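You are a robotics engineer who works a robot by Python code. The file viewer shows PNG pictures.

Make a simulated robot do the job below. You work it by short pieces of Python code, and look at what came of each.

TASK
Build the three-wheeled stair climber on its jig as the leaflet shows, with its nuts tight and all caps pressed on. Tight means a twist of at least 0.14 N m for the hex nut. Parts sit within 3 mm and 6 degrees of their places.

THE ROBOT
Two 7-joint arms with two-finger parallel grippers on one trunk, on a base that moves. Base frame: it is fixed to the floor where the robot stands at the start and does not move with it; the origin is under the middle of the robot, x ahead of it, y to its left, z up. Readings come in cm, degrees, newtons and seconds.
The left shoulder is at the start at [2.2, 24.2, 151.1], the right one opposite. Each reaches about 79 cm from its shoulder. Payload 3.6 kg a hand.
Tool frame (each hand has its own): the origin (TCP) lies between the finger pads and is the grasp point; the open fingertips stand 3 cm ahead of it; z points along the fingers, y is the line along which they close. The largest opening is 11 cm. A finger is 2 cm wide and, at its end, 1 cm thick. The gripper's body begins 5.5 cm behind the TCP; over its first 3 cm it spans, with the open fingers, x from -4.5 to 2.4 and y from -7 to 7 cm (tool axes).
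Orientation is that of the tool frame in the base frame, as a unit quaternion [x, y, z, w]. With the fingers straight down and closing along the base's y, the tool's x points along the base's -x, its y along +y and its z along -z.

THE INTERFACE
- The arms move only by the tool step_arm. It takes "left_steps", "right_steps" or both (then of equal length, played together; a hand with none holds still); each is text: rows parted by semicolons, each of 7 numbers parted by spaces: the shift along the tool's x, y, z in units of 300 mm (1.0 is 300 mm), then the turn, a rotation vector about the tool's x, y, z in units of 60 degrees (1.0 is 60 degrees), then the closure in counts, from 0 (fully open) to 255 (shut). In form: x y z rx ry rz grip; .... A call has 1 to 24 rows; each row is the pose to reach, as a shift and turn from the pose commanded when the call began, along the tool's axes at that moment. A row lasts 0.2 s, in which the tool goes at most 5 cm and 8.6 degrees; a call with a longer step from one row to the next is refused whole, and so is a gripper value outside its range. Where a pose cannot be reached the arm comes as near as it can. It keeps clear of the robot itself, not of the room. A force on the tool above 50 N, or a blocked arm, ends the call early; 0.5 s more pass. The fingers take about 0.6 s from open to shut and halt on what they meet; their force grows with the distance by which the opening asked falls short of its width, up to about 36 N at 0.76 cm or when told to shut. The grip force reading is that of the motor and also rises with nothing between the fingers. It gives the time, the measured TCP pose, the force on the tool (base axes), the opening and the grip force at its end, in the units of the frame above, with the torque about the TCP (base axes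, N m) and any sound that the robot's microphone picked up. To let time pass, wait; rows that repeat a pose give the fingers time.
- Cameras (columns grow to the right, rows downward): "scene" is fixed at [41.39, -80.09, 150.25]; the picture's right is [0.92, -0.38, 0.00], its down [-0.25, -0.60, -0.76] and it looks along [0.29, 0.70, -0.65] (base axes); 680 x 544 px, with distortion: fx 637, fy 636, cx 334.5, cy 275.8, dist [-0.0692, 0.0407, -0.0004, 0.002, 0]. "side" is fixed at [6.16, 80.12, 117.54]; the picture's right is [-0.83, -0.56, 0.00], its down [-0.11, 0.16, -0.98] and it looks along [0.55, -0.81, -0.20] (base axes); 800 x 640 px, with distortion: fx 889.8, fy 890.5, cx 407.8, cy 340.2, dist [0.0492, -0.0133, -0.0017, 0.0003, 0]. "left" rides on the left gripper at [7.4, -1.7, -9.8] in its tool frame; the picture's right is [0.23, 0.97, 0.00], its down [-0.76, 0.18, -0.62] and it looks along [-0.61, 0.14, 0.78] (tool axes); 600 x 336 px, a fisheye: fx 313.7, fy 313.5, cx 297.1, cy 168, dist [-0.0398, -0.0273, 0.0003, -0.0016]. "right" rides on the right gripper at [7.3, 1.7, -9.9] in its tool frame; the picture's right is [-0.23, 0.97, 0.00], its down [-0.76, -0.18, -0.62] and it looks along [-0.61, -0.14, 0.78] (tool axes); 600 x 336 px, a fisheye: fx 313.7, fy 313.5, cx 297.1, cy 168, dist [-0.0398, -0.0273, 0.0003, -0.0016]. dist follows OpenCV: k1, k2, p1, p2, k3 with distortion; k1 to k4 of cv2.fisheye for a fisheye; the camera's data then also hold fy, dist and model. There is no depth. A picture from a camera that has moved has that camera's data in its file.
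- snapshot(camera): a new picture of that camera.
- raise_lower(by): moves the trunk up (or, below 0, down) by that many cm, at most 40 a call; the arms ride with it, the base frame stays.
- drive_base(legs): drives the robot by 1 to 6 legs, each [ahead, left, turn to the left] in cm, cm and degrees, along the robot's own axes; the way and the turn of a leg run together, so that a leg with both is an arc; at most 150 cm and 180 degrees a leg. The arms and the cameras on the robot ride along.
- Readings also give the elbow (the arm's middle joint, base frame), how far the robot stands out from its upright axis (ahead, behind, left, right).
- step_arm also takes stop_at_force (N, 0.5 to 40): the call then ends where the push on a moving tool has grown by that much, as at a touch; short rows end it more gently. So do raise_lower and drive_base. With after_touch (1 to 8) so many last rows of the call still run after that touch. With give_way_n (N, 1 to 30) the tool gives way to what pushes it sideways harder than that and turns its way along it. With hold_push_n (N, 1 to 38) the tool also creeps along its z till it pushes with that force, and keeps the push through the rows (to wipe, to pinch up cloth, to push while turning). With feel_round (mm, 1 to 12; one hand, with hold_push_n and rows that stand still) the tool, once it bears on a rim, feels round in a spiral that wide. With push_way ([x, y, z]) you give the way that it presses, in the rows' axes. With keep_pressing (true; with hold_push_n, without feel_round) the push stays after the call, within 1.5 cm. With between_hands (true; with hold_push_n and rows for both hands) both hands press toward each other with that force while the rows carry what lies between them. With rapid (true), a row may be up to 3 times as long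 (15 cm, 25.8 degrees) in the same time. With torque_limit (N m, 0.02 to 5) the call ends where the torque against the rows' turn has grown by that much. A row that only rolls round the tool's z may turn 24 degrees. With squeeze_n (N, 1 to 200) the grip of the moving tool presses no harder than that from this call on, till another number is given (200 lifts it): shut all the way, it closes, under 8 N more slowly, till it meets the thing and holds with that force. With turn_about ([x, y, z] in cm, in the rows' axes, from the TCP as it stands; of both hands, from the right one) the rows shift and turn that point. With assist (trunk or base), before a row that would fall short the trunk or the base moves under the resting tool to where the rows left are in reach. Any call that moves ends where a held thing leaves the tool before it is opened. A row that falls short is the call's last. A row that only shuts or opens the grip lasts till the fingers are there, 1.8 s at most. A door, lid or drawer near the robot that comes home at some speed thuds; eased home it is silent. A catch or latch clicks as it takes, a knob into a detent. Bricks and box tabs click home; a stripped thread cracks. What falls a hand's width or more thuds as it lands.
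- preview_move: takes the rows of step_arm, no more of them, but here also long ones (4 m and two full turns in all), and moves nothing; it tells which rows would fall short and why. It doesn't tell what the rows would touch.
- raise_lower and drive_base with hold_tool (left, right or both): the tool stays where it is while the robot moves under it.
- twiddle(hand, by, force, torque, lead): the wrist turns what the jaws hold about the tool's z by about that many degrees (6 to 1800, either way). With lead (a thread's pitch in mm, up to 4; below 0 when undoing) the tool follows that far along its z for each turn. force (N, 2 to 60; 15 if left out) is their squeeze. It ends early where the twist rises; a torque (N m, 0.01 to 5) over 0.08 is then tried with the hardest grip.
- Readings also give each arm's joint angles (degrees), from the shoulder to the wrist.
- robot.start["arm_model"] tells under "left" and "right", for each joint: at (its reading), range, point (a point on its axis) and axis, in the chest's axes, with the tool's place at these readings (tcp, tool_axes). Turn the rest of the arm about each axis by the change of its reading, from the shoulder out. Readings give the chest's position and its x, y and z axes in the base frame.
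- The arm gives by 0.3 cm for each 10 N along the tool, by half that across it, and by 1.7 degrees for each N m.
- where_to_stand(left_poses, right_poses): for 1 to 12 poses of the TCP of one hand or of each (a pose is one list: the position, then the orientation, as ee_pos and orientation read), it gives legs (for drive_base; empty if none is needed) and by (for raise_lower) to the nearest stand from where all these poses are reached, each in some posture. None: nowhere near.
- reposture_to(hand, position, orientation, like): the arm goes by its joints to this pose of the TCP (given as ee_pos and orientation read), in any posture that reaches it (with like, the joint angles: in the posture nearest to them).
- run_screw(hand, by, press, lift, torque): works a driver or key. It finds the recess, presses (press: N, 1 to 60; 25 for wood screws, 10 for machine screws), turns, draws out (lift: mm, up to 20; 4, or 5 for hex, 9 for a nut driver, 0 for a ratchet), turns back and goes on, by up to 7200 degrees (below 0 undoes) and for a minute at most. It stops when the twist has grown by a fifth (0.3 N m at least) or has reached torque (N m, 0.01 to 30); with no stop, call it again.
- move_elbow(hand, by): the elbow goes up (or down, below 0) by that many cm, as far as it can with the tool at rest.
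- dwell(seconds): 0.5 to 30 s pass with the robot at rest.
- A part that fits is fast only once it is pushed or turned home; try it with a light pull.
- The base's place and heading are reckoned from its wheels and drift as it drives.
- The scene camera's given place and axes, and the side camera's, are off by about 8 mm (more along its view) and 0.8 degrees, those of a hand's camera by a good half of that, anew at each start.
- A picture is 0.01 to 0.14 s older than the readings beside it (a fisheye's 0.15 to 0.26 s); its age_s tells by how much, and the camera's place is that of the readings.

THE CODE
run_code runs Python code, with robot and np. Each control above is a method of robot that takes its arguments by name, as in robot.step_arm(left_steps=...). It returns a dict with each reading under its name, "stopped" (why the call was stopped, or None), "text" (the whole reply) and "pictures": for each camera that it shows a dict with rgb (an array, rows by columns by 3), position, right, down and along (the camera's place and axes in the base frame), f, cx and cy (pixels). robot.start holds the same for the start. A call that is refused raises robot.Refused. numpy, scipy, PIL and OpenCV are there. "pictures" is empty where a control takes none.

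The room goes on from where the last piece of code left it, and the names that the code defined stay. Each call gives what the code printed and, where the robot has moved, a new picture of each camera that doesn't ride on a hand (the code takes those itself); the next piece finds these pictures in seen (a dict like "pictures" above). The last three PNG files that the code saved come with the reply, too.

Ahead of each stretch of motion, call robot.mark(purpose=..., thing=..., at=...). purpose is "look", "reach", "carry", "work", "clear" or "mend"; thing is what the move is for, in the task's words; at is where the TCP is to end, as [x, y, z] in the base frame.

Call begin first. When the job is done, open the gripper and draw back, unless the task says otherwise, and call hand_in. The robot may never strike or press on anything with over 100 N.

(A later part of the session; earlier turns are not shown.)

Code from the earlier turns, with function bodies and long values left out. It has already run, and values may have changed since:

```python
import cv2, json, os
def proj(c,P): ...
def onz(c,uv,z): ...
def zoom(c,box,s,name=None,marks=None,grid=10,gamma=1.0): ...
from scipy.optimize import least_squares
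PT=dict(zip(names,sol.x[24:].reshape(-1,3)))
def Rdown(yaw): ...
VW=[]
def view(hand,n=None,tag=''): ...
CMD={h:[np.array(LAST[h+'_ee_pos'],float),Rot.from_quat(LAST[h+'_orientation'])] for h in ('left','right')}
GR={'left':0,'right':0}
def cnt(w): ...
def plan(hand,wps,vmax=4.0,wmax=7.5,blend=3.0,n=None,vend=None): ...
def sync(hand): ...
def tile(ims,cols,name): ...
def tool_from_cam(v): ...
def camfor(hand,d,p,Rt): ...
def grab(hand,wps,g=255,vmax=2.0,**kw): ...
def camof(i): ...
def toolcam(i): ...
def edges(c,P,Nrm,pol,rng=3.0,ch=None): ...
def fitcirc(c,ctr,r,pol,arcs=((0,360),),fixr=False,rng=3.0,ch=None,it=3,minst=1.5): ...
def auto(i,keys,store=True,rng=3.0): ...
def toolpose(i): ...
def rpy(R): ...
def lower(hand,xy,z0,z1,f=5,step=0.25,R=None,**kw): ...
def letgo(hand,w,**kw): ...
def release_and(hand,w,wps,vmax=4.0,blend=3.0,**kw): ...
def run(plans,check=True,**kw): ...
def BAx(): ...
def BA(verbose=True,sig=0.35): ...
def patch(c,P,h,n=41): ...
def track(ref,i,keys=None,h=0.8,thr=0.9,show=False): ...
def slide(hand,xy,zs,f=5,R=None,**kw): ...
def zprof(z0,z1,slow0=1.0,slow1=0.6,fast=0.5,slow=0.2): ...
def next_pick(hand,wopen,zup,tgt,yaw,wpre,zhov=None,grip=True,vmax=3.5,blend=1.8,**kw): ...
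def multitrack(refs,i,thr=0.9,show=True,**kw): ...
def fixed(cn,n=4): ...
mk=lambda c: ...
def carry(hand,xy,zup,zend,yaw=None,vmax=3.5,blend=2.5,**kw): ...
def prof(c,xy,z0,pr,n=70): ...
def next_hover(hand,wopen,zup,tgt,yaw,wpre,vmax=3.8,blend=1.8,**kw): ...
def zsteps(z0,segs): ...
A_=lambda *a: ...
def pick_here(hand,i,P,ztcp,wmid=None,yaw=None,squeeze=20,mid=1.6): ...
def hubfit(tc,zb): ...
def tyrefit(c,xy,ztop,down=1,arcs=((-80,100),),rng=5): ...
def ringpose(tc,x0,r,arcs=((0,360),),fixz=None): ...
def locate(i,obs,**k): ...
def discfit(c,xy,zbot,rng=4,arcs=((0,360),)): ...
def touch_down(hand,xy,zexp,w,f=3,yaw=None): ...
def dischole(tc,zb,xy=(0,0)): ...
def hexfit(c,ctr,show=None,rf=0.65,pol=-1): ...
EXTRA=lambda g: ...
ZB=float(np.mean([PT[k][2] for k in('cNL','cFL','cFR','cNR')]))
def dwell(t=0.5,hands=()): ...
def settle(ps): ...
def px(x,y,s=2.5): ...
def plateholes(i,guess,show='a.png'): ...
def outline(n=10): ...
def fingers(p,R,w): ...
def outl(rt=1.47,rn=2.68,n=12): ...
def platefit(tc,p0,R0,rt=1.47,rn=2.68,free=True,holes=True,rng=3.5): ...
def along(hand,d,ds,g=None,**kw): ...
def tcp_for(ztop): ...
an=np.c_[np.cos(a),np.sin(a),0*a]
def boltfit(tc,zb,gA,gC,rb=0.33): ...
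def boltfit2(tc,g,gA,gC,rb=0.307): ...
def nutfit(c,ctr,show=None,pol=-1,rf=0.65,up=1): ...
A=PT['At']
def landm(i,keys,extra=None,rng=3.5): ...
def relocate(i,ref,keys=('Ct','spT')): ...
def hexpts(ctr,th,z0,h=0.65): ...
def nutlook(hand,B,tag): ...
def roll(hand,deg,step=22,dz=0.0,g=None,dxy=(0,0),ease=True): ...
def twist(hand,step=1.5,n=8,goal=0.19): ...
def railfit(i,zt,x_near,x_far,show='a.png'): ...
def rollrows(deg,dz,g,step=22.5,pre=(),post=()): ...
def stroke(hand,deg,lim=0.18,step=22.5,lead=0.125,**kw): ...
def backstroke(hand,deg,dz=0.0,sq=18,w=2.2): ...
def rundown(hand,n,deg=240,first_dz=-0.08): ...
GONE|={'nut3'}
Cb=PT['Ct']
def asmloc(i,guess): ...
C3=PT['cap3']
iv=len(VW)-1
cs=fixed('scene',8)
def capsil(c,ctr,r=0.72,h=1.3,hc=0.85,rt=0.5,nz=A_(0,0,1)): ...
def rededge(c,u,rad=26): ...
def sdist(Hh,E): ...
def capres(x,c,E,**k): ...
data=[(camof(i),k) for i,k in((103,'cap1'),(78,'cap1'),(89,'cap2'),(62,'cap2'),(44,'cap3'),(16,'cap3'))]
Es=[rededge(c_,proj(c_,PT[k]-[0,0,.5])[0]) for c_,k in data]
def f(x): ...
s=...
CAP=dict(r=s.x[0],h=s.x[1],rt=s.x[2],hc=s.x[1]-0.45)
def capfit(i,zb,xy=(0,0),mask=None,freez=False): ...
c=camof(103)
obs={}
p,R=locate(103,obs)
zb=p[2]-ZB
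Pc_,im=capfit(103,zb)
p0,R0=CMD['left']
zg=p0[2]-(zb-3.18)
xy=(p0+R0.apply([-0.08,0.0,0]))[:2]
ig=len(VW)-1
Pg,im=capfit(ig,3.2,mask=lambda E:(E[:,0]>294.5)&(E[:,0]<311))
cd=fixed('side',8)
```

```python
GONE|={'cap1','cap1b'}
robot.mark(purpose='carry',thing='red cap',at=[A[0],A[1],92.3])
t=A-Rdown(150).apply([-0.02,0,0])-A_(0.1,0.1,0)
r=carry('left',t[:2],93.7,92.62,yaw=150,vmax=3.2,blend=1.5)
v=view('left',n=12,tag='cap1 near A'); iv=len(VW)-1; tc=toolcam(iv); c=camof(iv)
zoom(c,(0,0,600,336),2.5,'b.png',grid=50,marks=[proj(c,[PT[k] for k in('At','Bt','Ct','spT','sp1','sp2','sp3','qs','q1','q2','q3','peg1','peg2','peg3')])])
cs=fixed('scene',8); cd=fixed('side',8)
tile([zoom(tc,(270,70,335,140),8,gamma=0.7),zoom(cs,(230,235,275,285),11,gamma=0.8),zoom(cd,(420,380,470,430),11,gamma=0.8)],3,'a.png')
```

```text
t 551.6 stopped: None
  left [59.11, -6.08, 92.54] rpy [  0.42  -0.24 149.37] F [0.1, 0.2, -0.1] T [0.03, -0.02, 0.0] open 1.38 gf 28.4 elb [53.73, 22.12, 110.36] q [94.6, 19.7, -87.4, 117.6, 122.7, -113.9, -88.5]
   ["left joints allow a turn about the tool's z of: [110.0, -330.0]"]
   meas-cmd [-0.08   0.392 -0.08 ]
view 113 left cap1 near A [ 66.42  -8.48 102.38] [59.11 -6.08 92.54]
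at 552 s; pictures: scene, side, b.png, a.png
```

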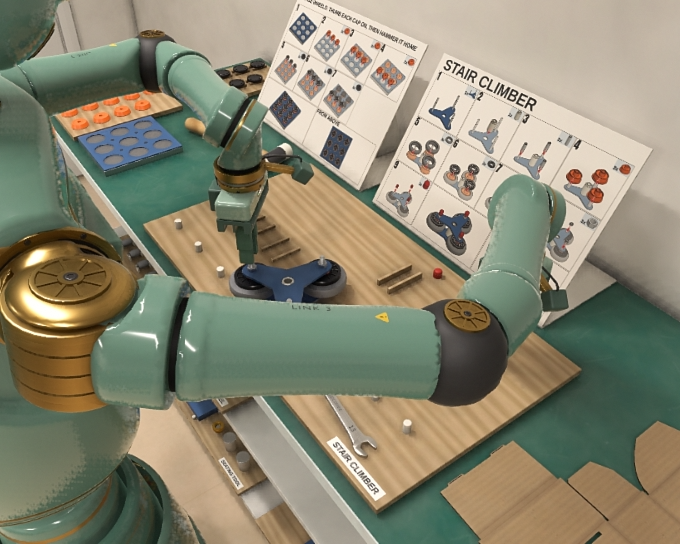

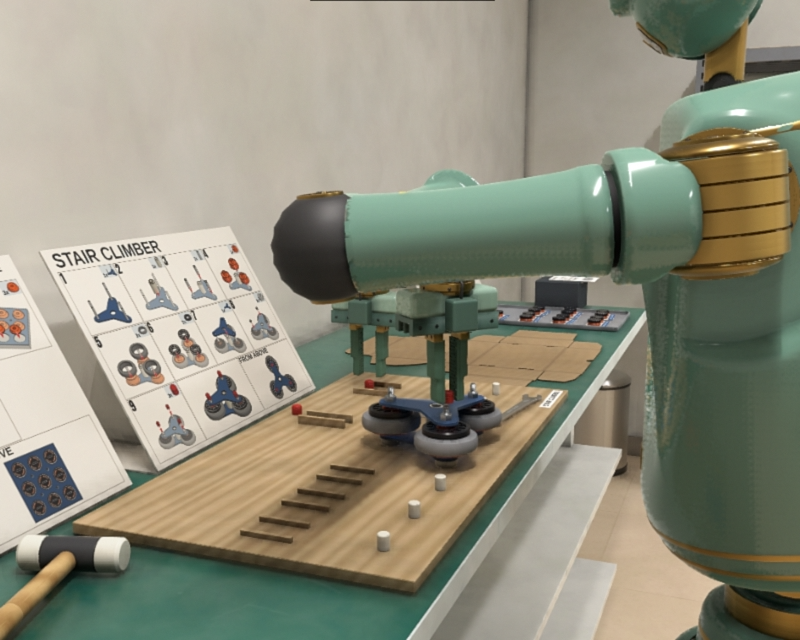

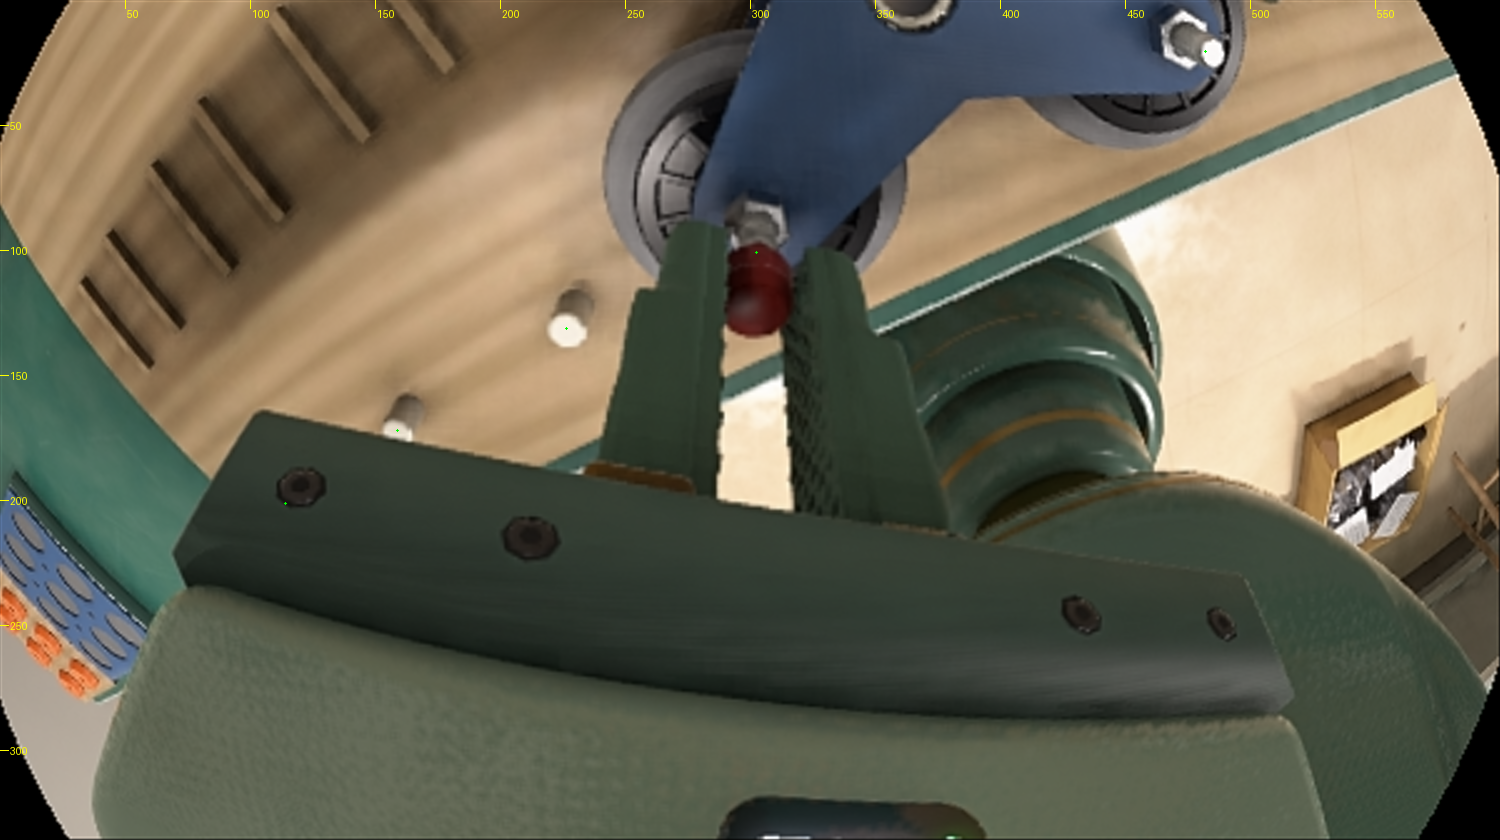

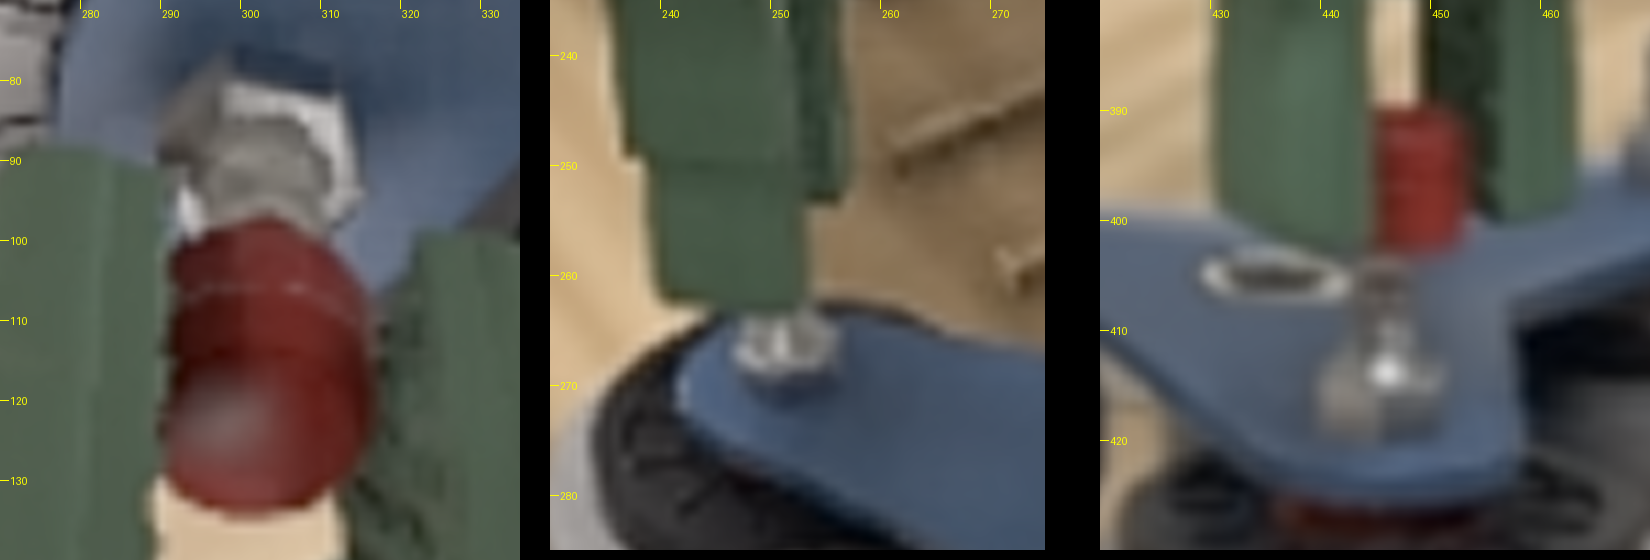

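```python
for k in 'ABC': PT['n'+k]=A_(*PT[k+'t'][:2],87.73)
def hexedge(c,ctr,th0=None,sides=None,rng=2.0):
    """fit the outline of a nut's top face on the blue plate; returns centre, flat angle, edge points"""
    x,y,z=ctr; t=np.linspace(-0.24,0.24,6)
    def geom(x,y,th):
        a=np.radians(th+60*np.arange(6)); N=np.c_[np.cos(a),np.sin(a),0*a]; T=np.c_[-np.sin(a),np.cos(a),0*a]
        return (A_(x,y,z)+0.65*N[:,None]+t[None,:,None]*T[:,None]).reshape(-1,3),np.repeat(N,len(t),0)
    best=None
    for th in (np.arange(0,60,4) if th0 is None else [th0]):
        P,N=geom(x,y,th); E,st,ok=edges(c,P,N,-1,1.2,[1.2,0,-0.2]); sc=np.sum(np.clip(st,0,40)*ok)
        if best is None or sc>best[0]: best=(sc,th)
    v=np.array([x,y,best[1]],float)
    for it in range(3):
        P,N=geom(*v); E,st,ok=edges(c,P,N,-1,rng,[1.2,0,-0.2]); ok&=st>5
        tow=(c['position']-P)[:,:2]; ok&=(N[:,:2]*tow).sum(1)/np.linalg.norm(tow,axis=1)>-0.45
        Q=onz(c,E[ok],z)
        f=lambda v:((Q-geom(*v)[0][ok])*geom(*v)[1][ok]).sum(1)/0.045
        s=least_squares(f,v,loss='cauchy',f_scale=.4,x_scale=[.05,.05,3]); v=s.x
    return A_(v[0],v[1],z),v[2],E[ok],geom(*v)[0]
c=camof(113); obs={}
for k,g,r_ in(('peg3',px(567,330),.6),('Ct',px(1212,52),.31)):
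    f_=fitcirc(c,onz(c,g,PT[k][2])[0],r_,-1,rng=2); obs[k]=f_['uv']
P_,th,E,G_=hexedge(c,onz(c,A_(302.7,91),87.73)[0]); obs['nA']=proj(c,P_)[0]; print(th,obs)
obs.update({k:v for k,v in multitrack([103,72,65],113).items() if k in('r1a','r2a')})
p,R=locate(113,obs); c=camof(113)
for k in obs: print(k,np.round(proj(c,PT[k])[0]-obs[k],2))
print('bolt in tool',R.T@(A-p),'nut in tool',R.T@(onz(c,obs['nA'],87.73)[0]-p))
Pg,im=capfit(113,3.2,mask=lambda E:(E[:,0]>294.5)&(E[:,0]<311))
tile([im,zoom(c,(280,65,325,110),13,gamma=.7,marks=[E])],2,'a.png')
```

```text
28.646706357452835 {'peg3': array([226.706, 132.319]), 'Ct': array([485.148,  21.108]), 'nA': array([302.072,  91.938])}
peg3(-0.07,0.05|0.94) At(-0.30,-0.15|0.12)
At(-0.45,0.05|0.33) r1a(0.03,-0.04|0.84) r2a(0.05,-0.06|0.91)
r1a(-0.01,-0.15|0.83)
view 113 n 4 rms 1.52 tool [59.054 -6.19  92.421] [  0.266  -0.278 149.386] tool-cmd [-0.136  0.282 -0.199]
peg3 [ 0.08 -0.61]
Ct [-0.46 -0.03]
nA [1.07 0.08]
r2a [-0.51  0.51]
bolt in tool [0.293 0.02  3.536] nut in tool [ 0.29  -0.041  4.69 ]
cap base in tool [-0.058  0.007  3.2  ] res 0.17 39
at 552 s; pictures: a.png
```

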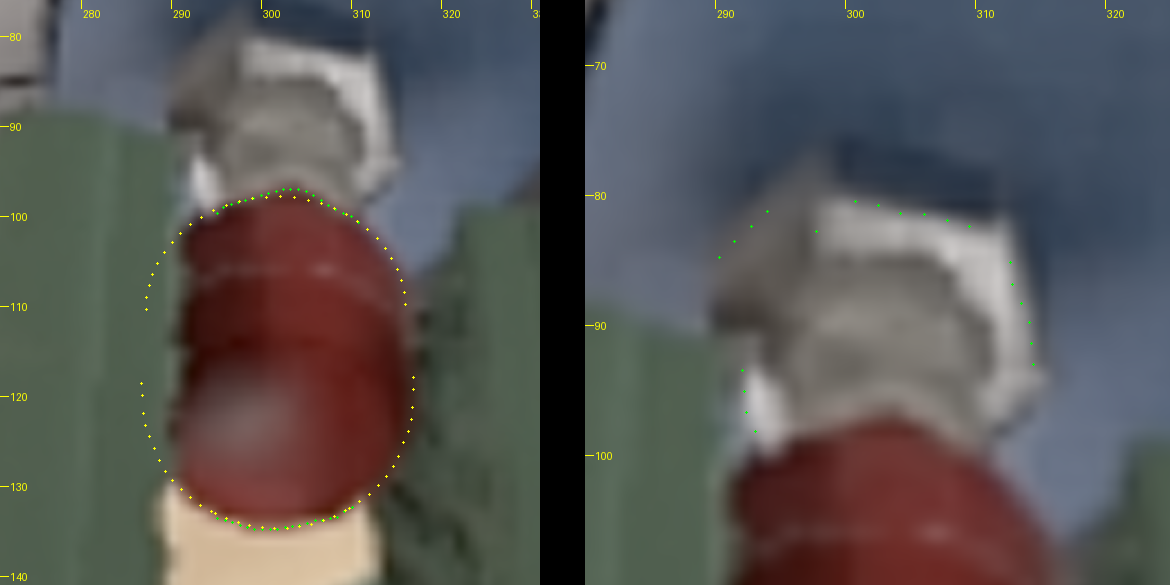

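```python
p0,R0=CMD['left']; d=R0.apply([0.31,0.0,0])
r=run({'left':[(p0+d*0.6,R0,255),(p0+d+A_(0,0,-.1),R0,255),(p0+d+A_(0,0,-.17),R0,255),(p0+d+A_(0,0,-.17),R0,255)]})
v=view('left',n=12,tag='cap1 near A 2'); iv=len(VW)-1; c=camof(iv); obs={}
for k,r_ in(('peg3',.6),('Ct',.31)):
    f_=fitcirc(c,PT[k],r_,-1,rng=4); obs[k]=f_['uv']
obs.update({k:v for k,v in multitrack([113],iv,thr=0.8).items() if k in('r2a','nA')})
if 'nA' in obs: obs['nA']=obs['nA']+[0.6,0]
p,R=locate(iv,obs); c=camof(iv); print('bolt in tool',R.T@(A-p))
cs=fixed('scene',8); cd=fixed('side',8)
tile([zoom(c,(270,70,335,140),8,gamma=0.7,marks=[proj(c,PT['nA']+an*.42)]),zoom(cs,(230,235,275,285),11,gamma=0.8),zoom(cd,(420,380,470,430),11,gamma=0.8)],3,'a.png')
```

```text
t 552.5 stopped: None
  left [59.4, -6.51, 92.38] rpy [  0.42  -0.24 149.37] F [-0.1, 1.0, -0.3] T [-0.01, 0.01, 0.03] open 1.38 gf 28.4 elb [53.64, 21.87, 110.38] q [94.3, 19.0, -87.4, 116.6, 122.3, -113.9, -88.9]
   ["left joints allow a turn about the tool's z of: [110.0, -330.0]"]
   meas-cmd [-0.058  0.117 -0.07 ]
view 114 left cap1 near A 2 [ 66.76  -8.78 102.  ] [59.4  -6.51 92.38]
peg3(0.11,-0.17|0.99) Ct(0.09,-0.15|0.98) nA(0.19,-0.09|0.59) r2a(0.18,-0.29|0.98)
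view 114 n 3 rms 1.26 tool [59.347 -6.368 92.252] [  0.371  -0.203 149.322] tool-cmd [-0.112  0.259 -0.198]
bolt in tool [-0.055  0.011  3.369]
at 553 s; pictures: scene, side, a.png
```

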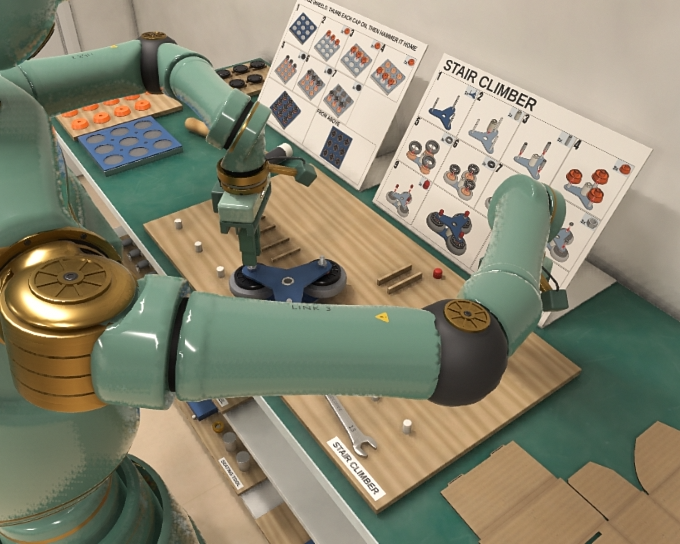

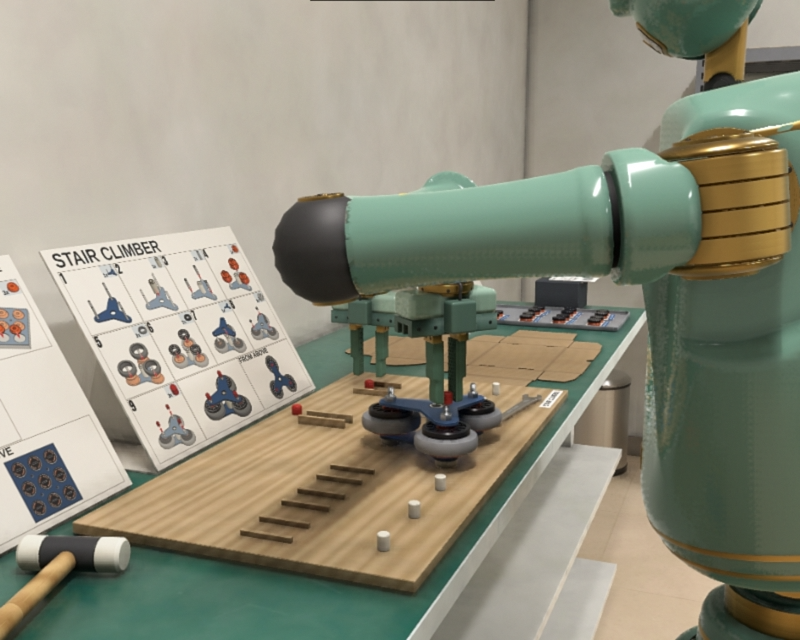

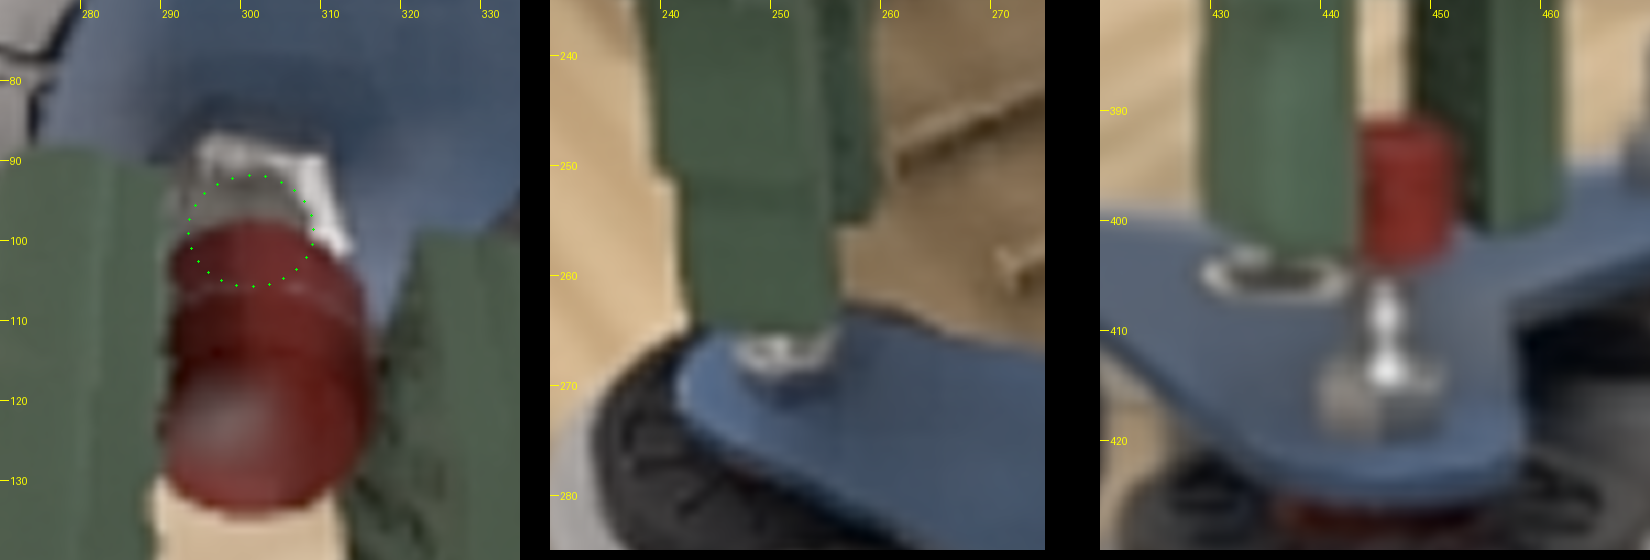

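```python
p0,R0=CMD['left']; xy=(p0+R0.apply([-0.015,-0.05,0]))[:2]
robot.mark(purpose='work',thing='red cap',at=[A[0],A[1],91.0])
r=slide('left',xy,zsteps(p0[2],[(91.9,.1),(90.7,.13)]),f=12)
def caplook(hand,Bq,tag):
    v=view(hand,tag=tag); iv=len(VW)-1; c=toolcam(iv); cs=fixed('scene',8); cd=fixed('side',8)
    ims=[zoom(c,(265,75,330,145),7.5,gamma=0.7)]
    for c_,s_ in((cs,14),(cd,13)):
        u=proj(c_,A_(*Bq[:2],88.3))[0]; h=260/s_
        ims.append(zoom(c_,(u[0]-h,u[1]-h,u[0]+h,u[1]+h),s_,gamma=0.7,marks=[(proj(c_,[A_(*Bq[:2],z) for z in(89.5,88.88,87.73,87.08)]),(0,255,0))]))
    tile(ims,3,'a.png'); return iv
iv=caplook('left',A,'cap1 pushed')
```

```text
t 556.2 stopped: stopped in row 16 (left hand): the force on the tool changed by as much as was asked; the commanded pose now lies on the row's line, as far along as the tool got
  left [59.31, -6.39, 91.46] rpy [  0.42  -0.24 149.37] F [-2.2, 0.4, 3.5] T [0.05, 0.05, -0.03] open 1.38 gf 28.3 elb [53.46, 22.16, 109.46] q [92.9, 19.2, -87.9, 116.4, 120.5, -113.4, -89.6]
   ["left joints allow a turn about the tool's z of: [110.0, -330.0]", 'heard: snap', "stopped in row 16 (left hand): the force on the tool changed by as much as was asked; the commanded pose now lies on the row's line, as far along as the tool got"]
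   meas-cmd [-0.16   0.187  0.76 ]
view 115 left cap1 pushed [ 66.72  -8.59 101.01] [59.31 -6.39 91.46]
at 556 s; pictures: scene, side, a.png
```

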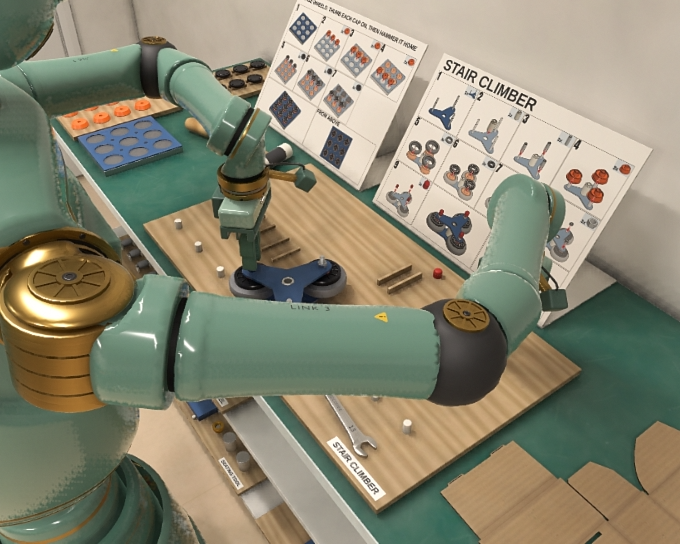

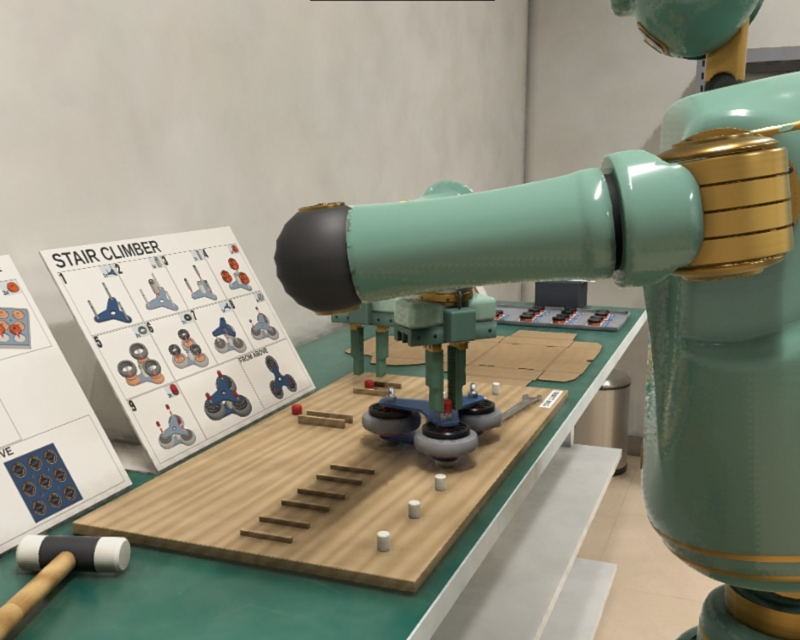

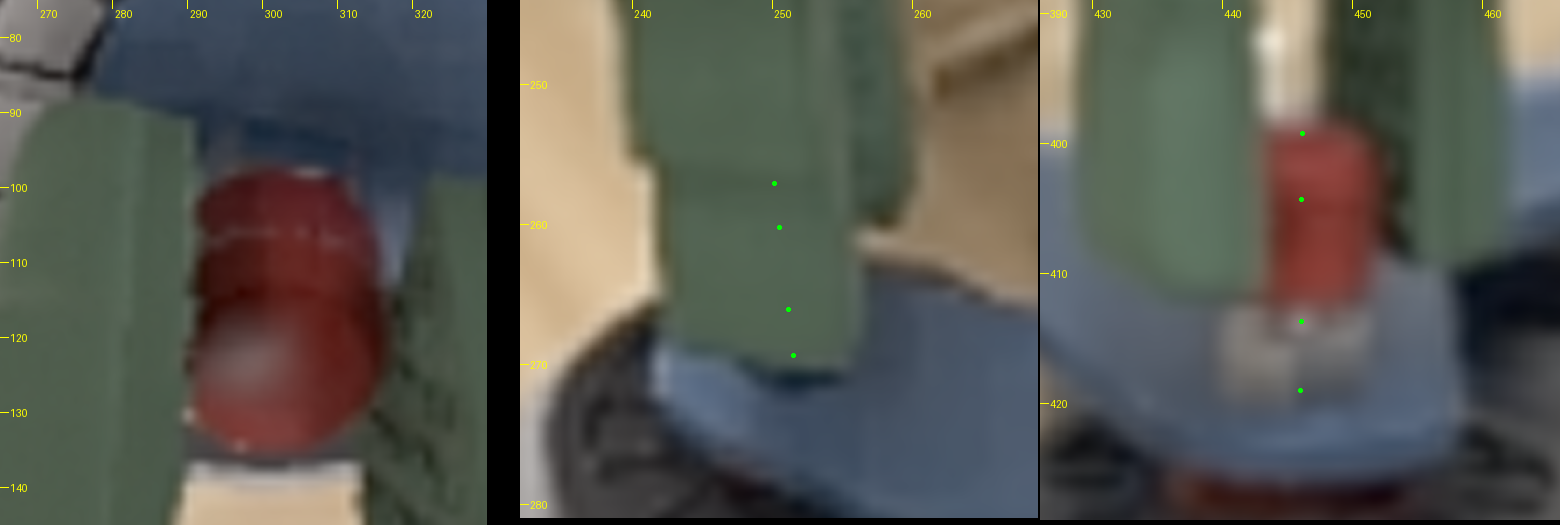

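```python
p0,R0=CMD['left']; tgt=A_(57.0,17.0,100.0)
robot.mark(purpose='clear',thing='red cap',at=list(tgt))
pre=letgo('left',3.0); GR['left']=cnt(3.0)
ps=plan('left',[((p0[0],p0[1],96.5),None,None),(tgt,None,cnt(8.0))],vmax=4.0,blend=2.2)
r=run({'left':pre+ps})
c=camof(111); obs={}
for k,g in(('q3',px(1281,295)),('q2',px(1254,431))):
    f_=fitcirc(c,onz(c,g,PT[k][2])[0],0.38,-1,rng=2); obs[k]=f_['uv']
v=view('right',tag='above cap3'); iv=len(VW)-1
Pc_,im=capfit(iv,5.32,xy=(0.1,-0.2))
cs=fixed('scene',8); cd=fixed('side',8)
tile([im,zoom(cd,(355,350,515,480),5.0,gamma=0.8)],2,'a.png')
```

```text
t 560.2 stopped: None
  left [57.43, 17.29, 99.81] rpy [  0.53  -0.21 149.26] F [0.1, 0.1, 0.6] T [-0.02, 0.03, -0.01] open 7.97 gf 0.1 elb [36.83, 37.13, 114.1] q [100.2, 61.4, -77.9, 124.1, 139.6, -123.8, -117.5]
   ["left joints allow a turn about the tool's z of: [80.0, -320.0]"]
   meas-cmd [ 0.43  0.29 -0.19]
view 116 right above cap3 [ 88.14 -37.65  96.49] [ 88.06 -30.24  86.69]
cap base in tool [ 0.038 -0.161  5.32 ] res 0.15 111
at 560 s; pictures: scene, side, a.png
```

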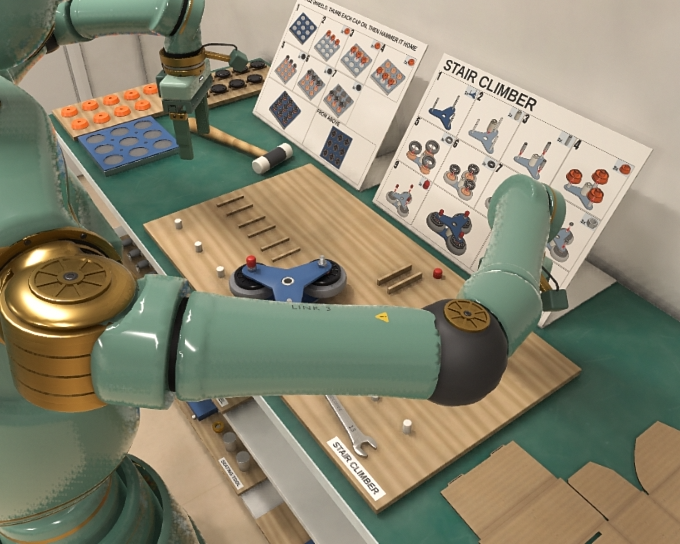

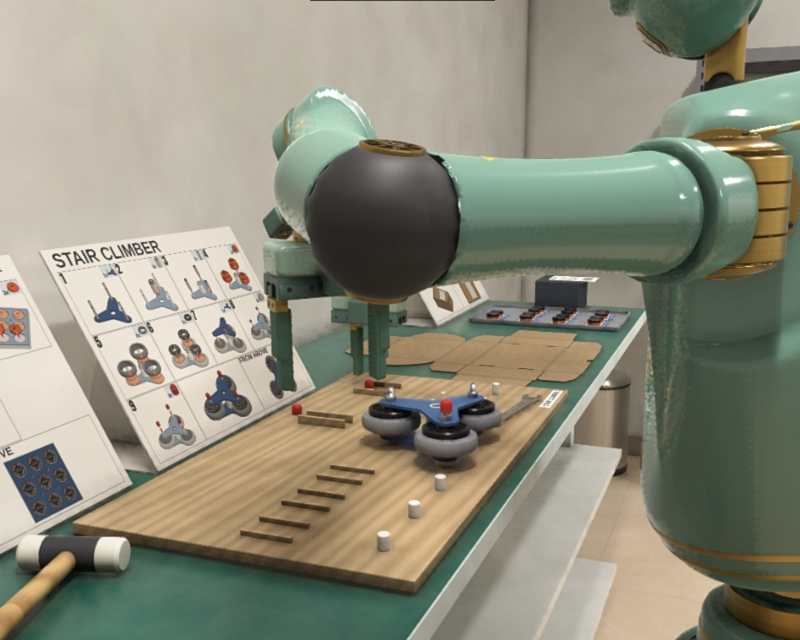

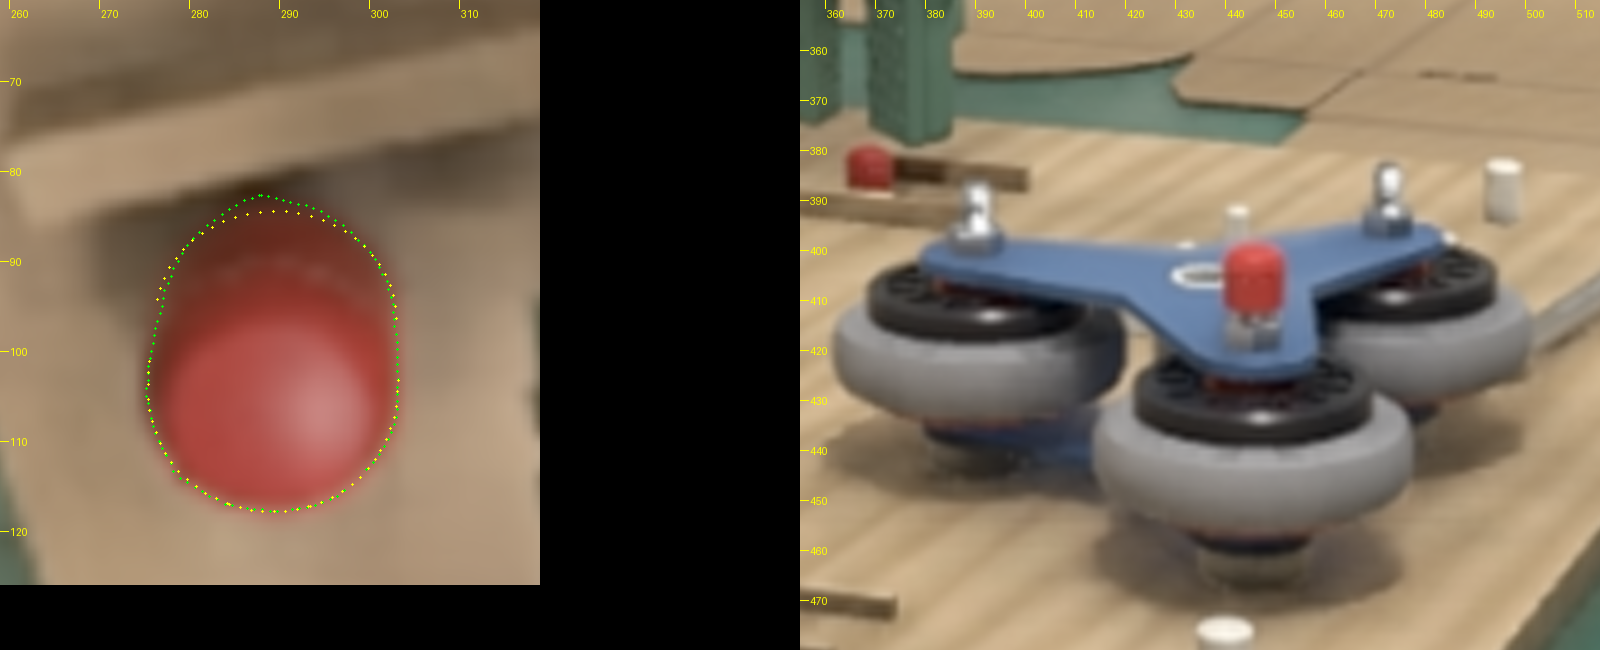

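```python
tc=toolcam(116); print('rail edge',onz(tc,A_(289,79.5),4.7))
robot.mark(purpose='reach',thing='red cap',at=[88.2,-30.2,84.6])
p0,R0=CMD['right']; xy=(p0+R0.apply([0.02,-0.16,0]))[:2]
r=grab('right',[((xy[0],xy[1],85.8),None,cnt(2.3)),((xy[0],xy[1],p0[2]-2.08),None,None)],squeeze_n=30)
v=view('right',tag='cap3 gripped'); ig=len(VW)-1
Pg,im=capfit(ig,3.22,mask=lambda E:(E[:,0]>283)&(E[:,0]<299)); im.save('a.png')
```

```text
rail edge [[1.28  0.114 4.7  ]]
t 562.7 stopped: None
  right [88.21, -30.25, 84.64] rpy [ -0.23   0.11 102.66] F [-0.7, 0.0, 0.3] T [-0.01, 0.02, -0.01] open 1.4 gf 27.6 elb [66.44, -48.57, 107.52] q [88.3, 35.6, -86.2, 68.0, 111.9, -99.3, -26.5]
   ["right joints allow a turn about the tool's z of: [220.0, -150.0]"]
   meas-cmd [-0.119 -0.162  0.02 ]
view 117 right cap3 gripped [ 88.23 -37.71  94.55] [ 88.21 -30.25  84.64]
cap base in tool [-0.096 -0.028  3.22 ] res 3.73 42
at 563 s; pictures: scene, side, a.png
```

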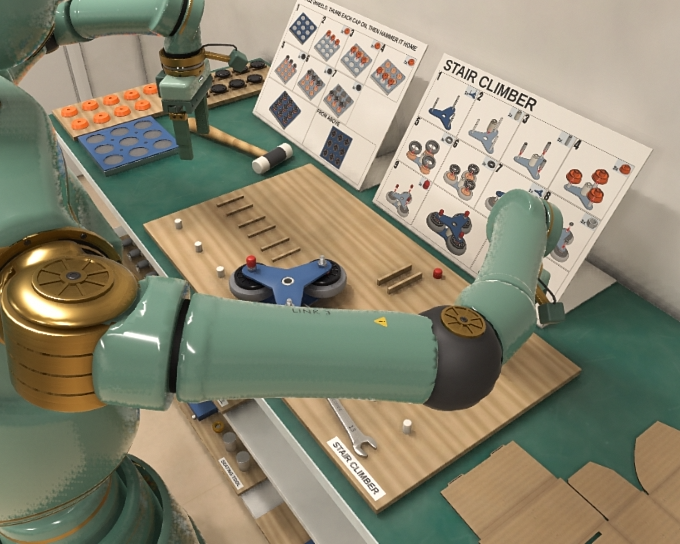

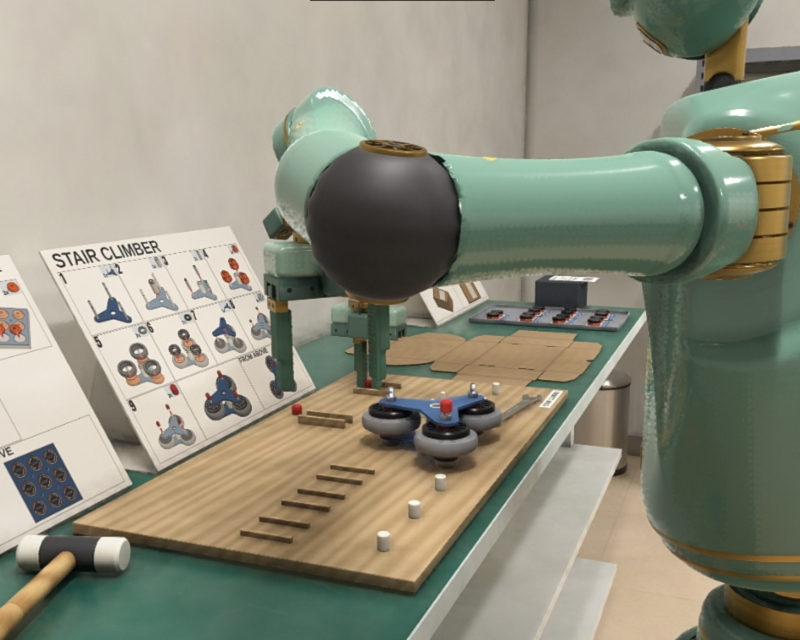

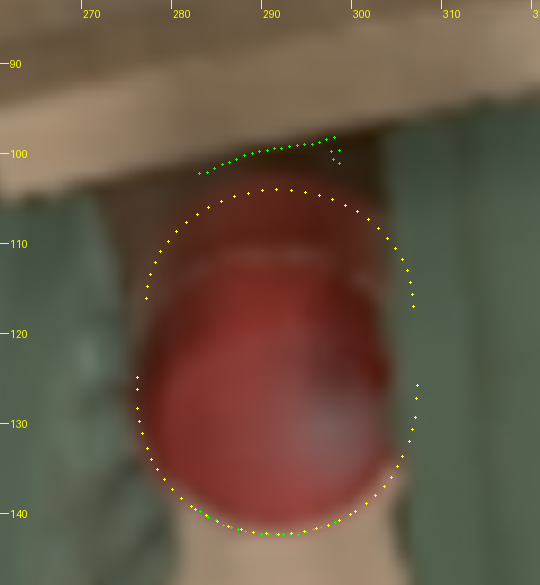

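```python
GONE|={'cap3'}
robot.mark(purpose='carry',thing='red cap',at=[Cb[0],Cb[1],92.3])
t=Cb-Rdown(103).apply([-0.05,0,0])+A_(0.05,0.05,0)
r=carry('right',t[:2],93.7,92.5,yaw=103,vmax=3.8,blend=1.8)
v=view('right',tag='cap3 near C'); iv=len(VW)-1; tc=toolcam(iv); c=camof(iv)
zoom(c,(0,0,600,336),2.5,'b.png',grid=50,marks=[proj(c,[PT[k] for k in('At','Bt','Ct','spT','sp1','sp2','sp3','qs','q1','q2','q3','peg1','peg2','peg3')])])
Pg,im=capfit(iv,3.22,mask=lambda E:(E[:,0]>283)&(E[:,0]<299))
cs=fixed('scene',8); cd=fixed('side',8)
tile([im,zoom(cd,(450,360,495,410),11,gamma=0.8)],2,'a.png')
```

```text
t 566.0 stopped: None
  right [61.78, -16.91, 92.38] rpy [  0.02   0.16 102.66] F [1.0, -0.6, -1.0] T [0.03, 0.02, 0.02] open 1.4 gf 28.0 elb [67.71, -45.17, 114.45] q [103.1, 29.0, -96.4, 123.7, 120.0, -102.1, 36.8]
   ["right joints allow a turn about the tool's z of: [180.0, -240.0]"]
   meas-cmd [ 0.048 -0.131 -0.12 ]
view 118 right cap3 near C [ 61.82 -24.34 102.26] [ 61.78 -16.91  92.38]
cap base in tool [-0.054 -0.021  3.22 ] res 0.15 39
at 566 s; pictures: scene, side, b.png, a.png
```

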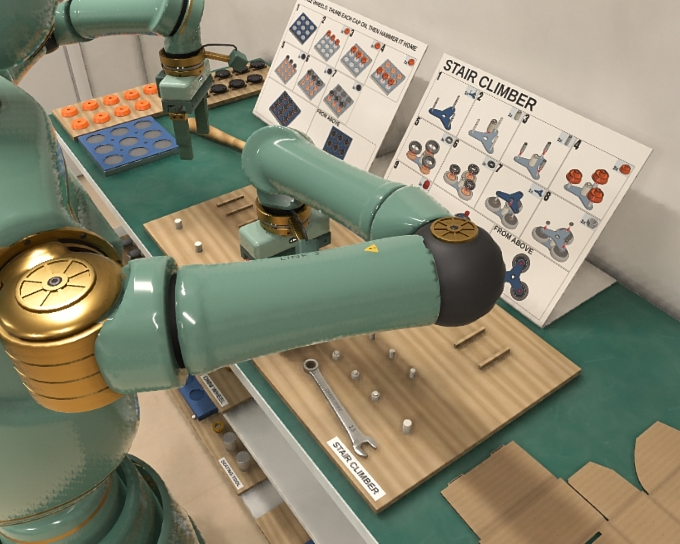

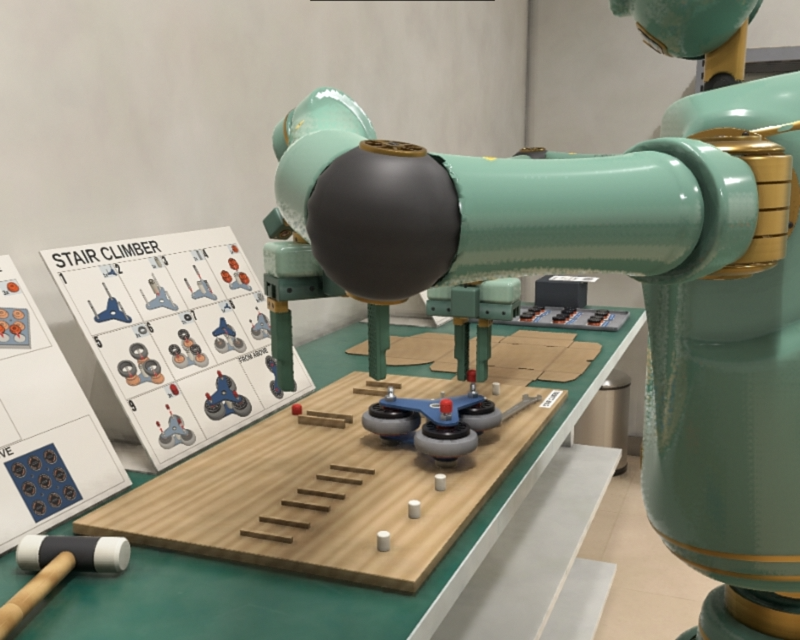

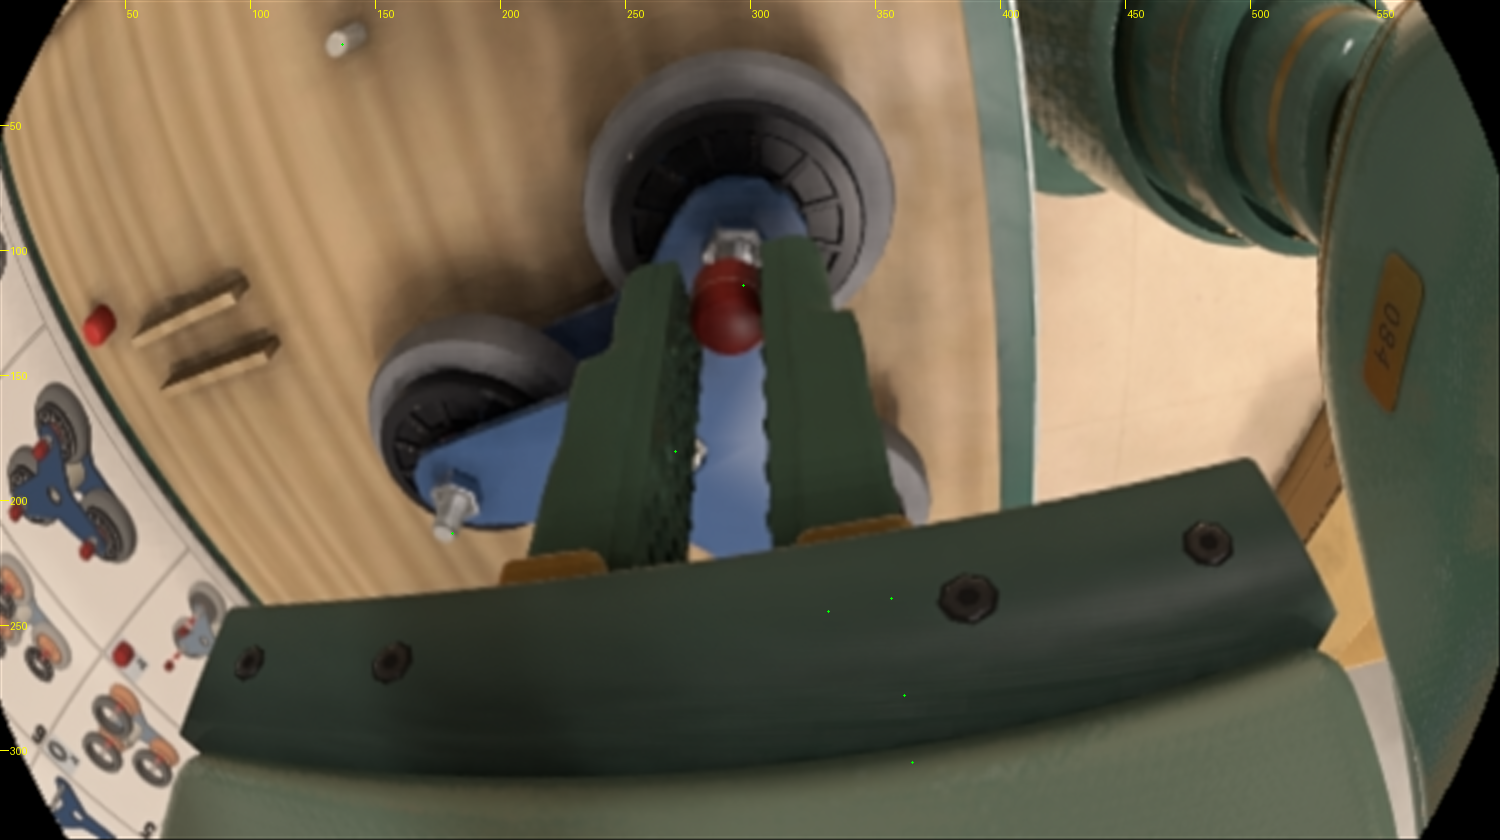

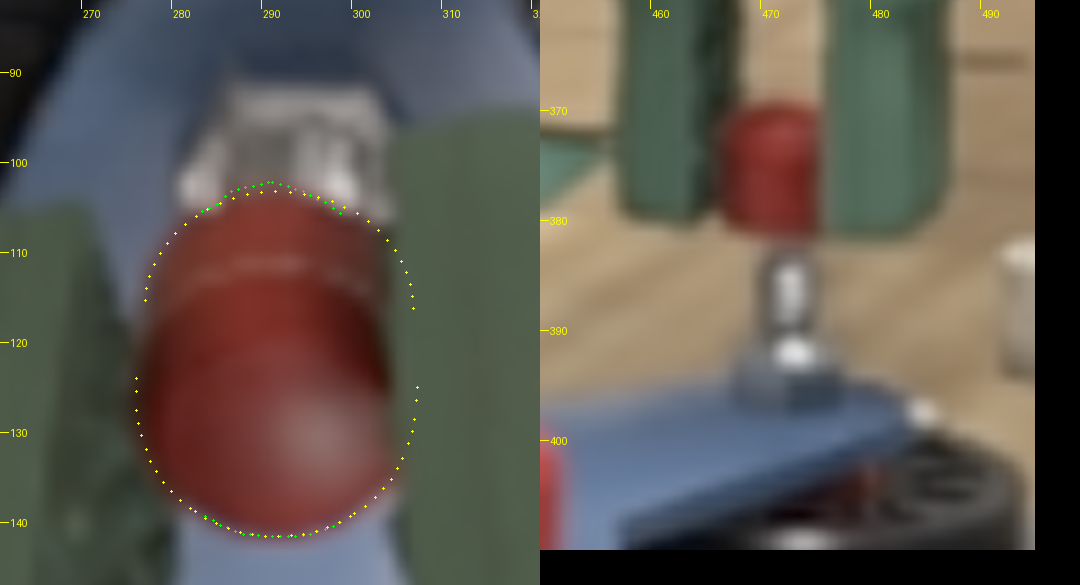

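```python
c=camof(118); obs={}
for k,g,r_ in(('q1',px(338,45),.38),('Bt',px(444,534),.31)):
    f_=fitcirc(c,onz(c,g,PT[k][2])[0],r_,-1,rng=2); obs[k]=f_['uv']; print(k,f_['r'],f_['res'])
obs['rR']=px(236,297); obs['rL']=px(266,355)
P_,th,E,G_=hexedge(c,onz(c,A_(294,102.5),87.73)[0]); print('nut',proj(c,P_),th)
p,R=locate(118,obs); c=camof(118)
for k in obs: print(k,np.round(proj(c,PT[k])[0]-obs[k],2))
print('bolt in tool',R.T@(Cb-p),'nut in tool',R.T@(onz(c,proj(camof(118),P_) ,87.73)[0]-p))
P_,th,E,G_=hexedge(c,onz(c,A_(294,102.5),87.73)[0]); print(R.T@(P_-p))
fd=fitcirc(c,A_(*Cb[:2],85.55),2.85,1,arcs=((200,370),),fixr=True); print('disc',R.T@(fd['p']-p))
zoom(c,(265,75,325,125),14,'a.png',gamma=.7,marks=[E,(G_ if False else proj(c,G_),(255,255,0)),(proj(c,PT['nC']+an*.42),(255,0,0))])
```

```text
q1 0.3555985471591299 0.12081102692684878
Bt 0.2897247082545757 0.143487636408342
nut [[294.537 103.118]] 29.556212108146575
view 118 n 4 rms 1.56 tool [ 61.742 -16.808  92.31 ] [ -0.03    0.169 102.736] tool-cmd [ 0.01  -0.029 -0.19 ]
q1 [0.02 0.19]
Bt [ 0.99 -0.47]
rR [-1.04 -0.06]
rL [0.04 0.26]
bolt in tool [-0.053  0.065  3.437] nut in tool [ 0.01  -0.075  4.58 ]
[-0.051  0.096  4.58 ]
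disc [-0.011  0.094  6.76 ]
at 566 s; pictures: a.png
```

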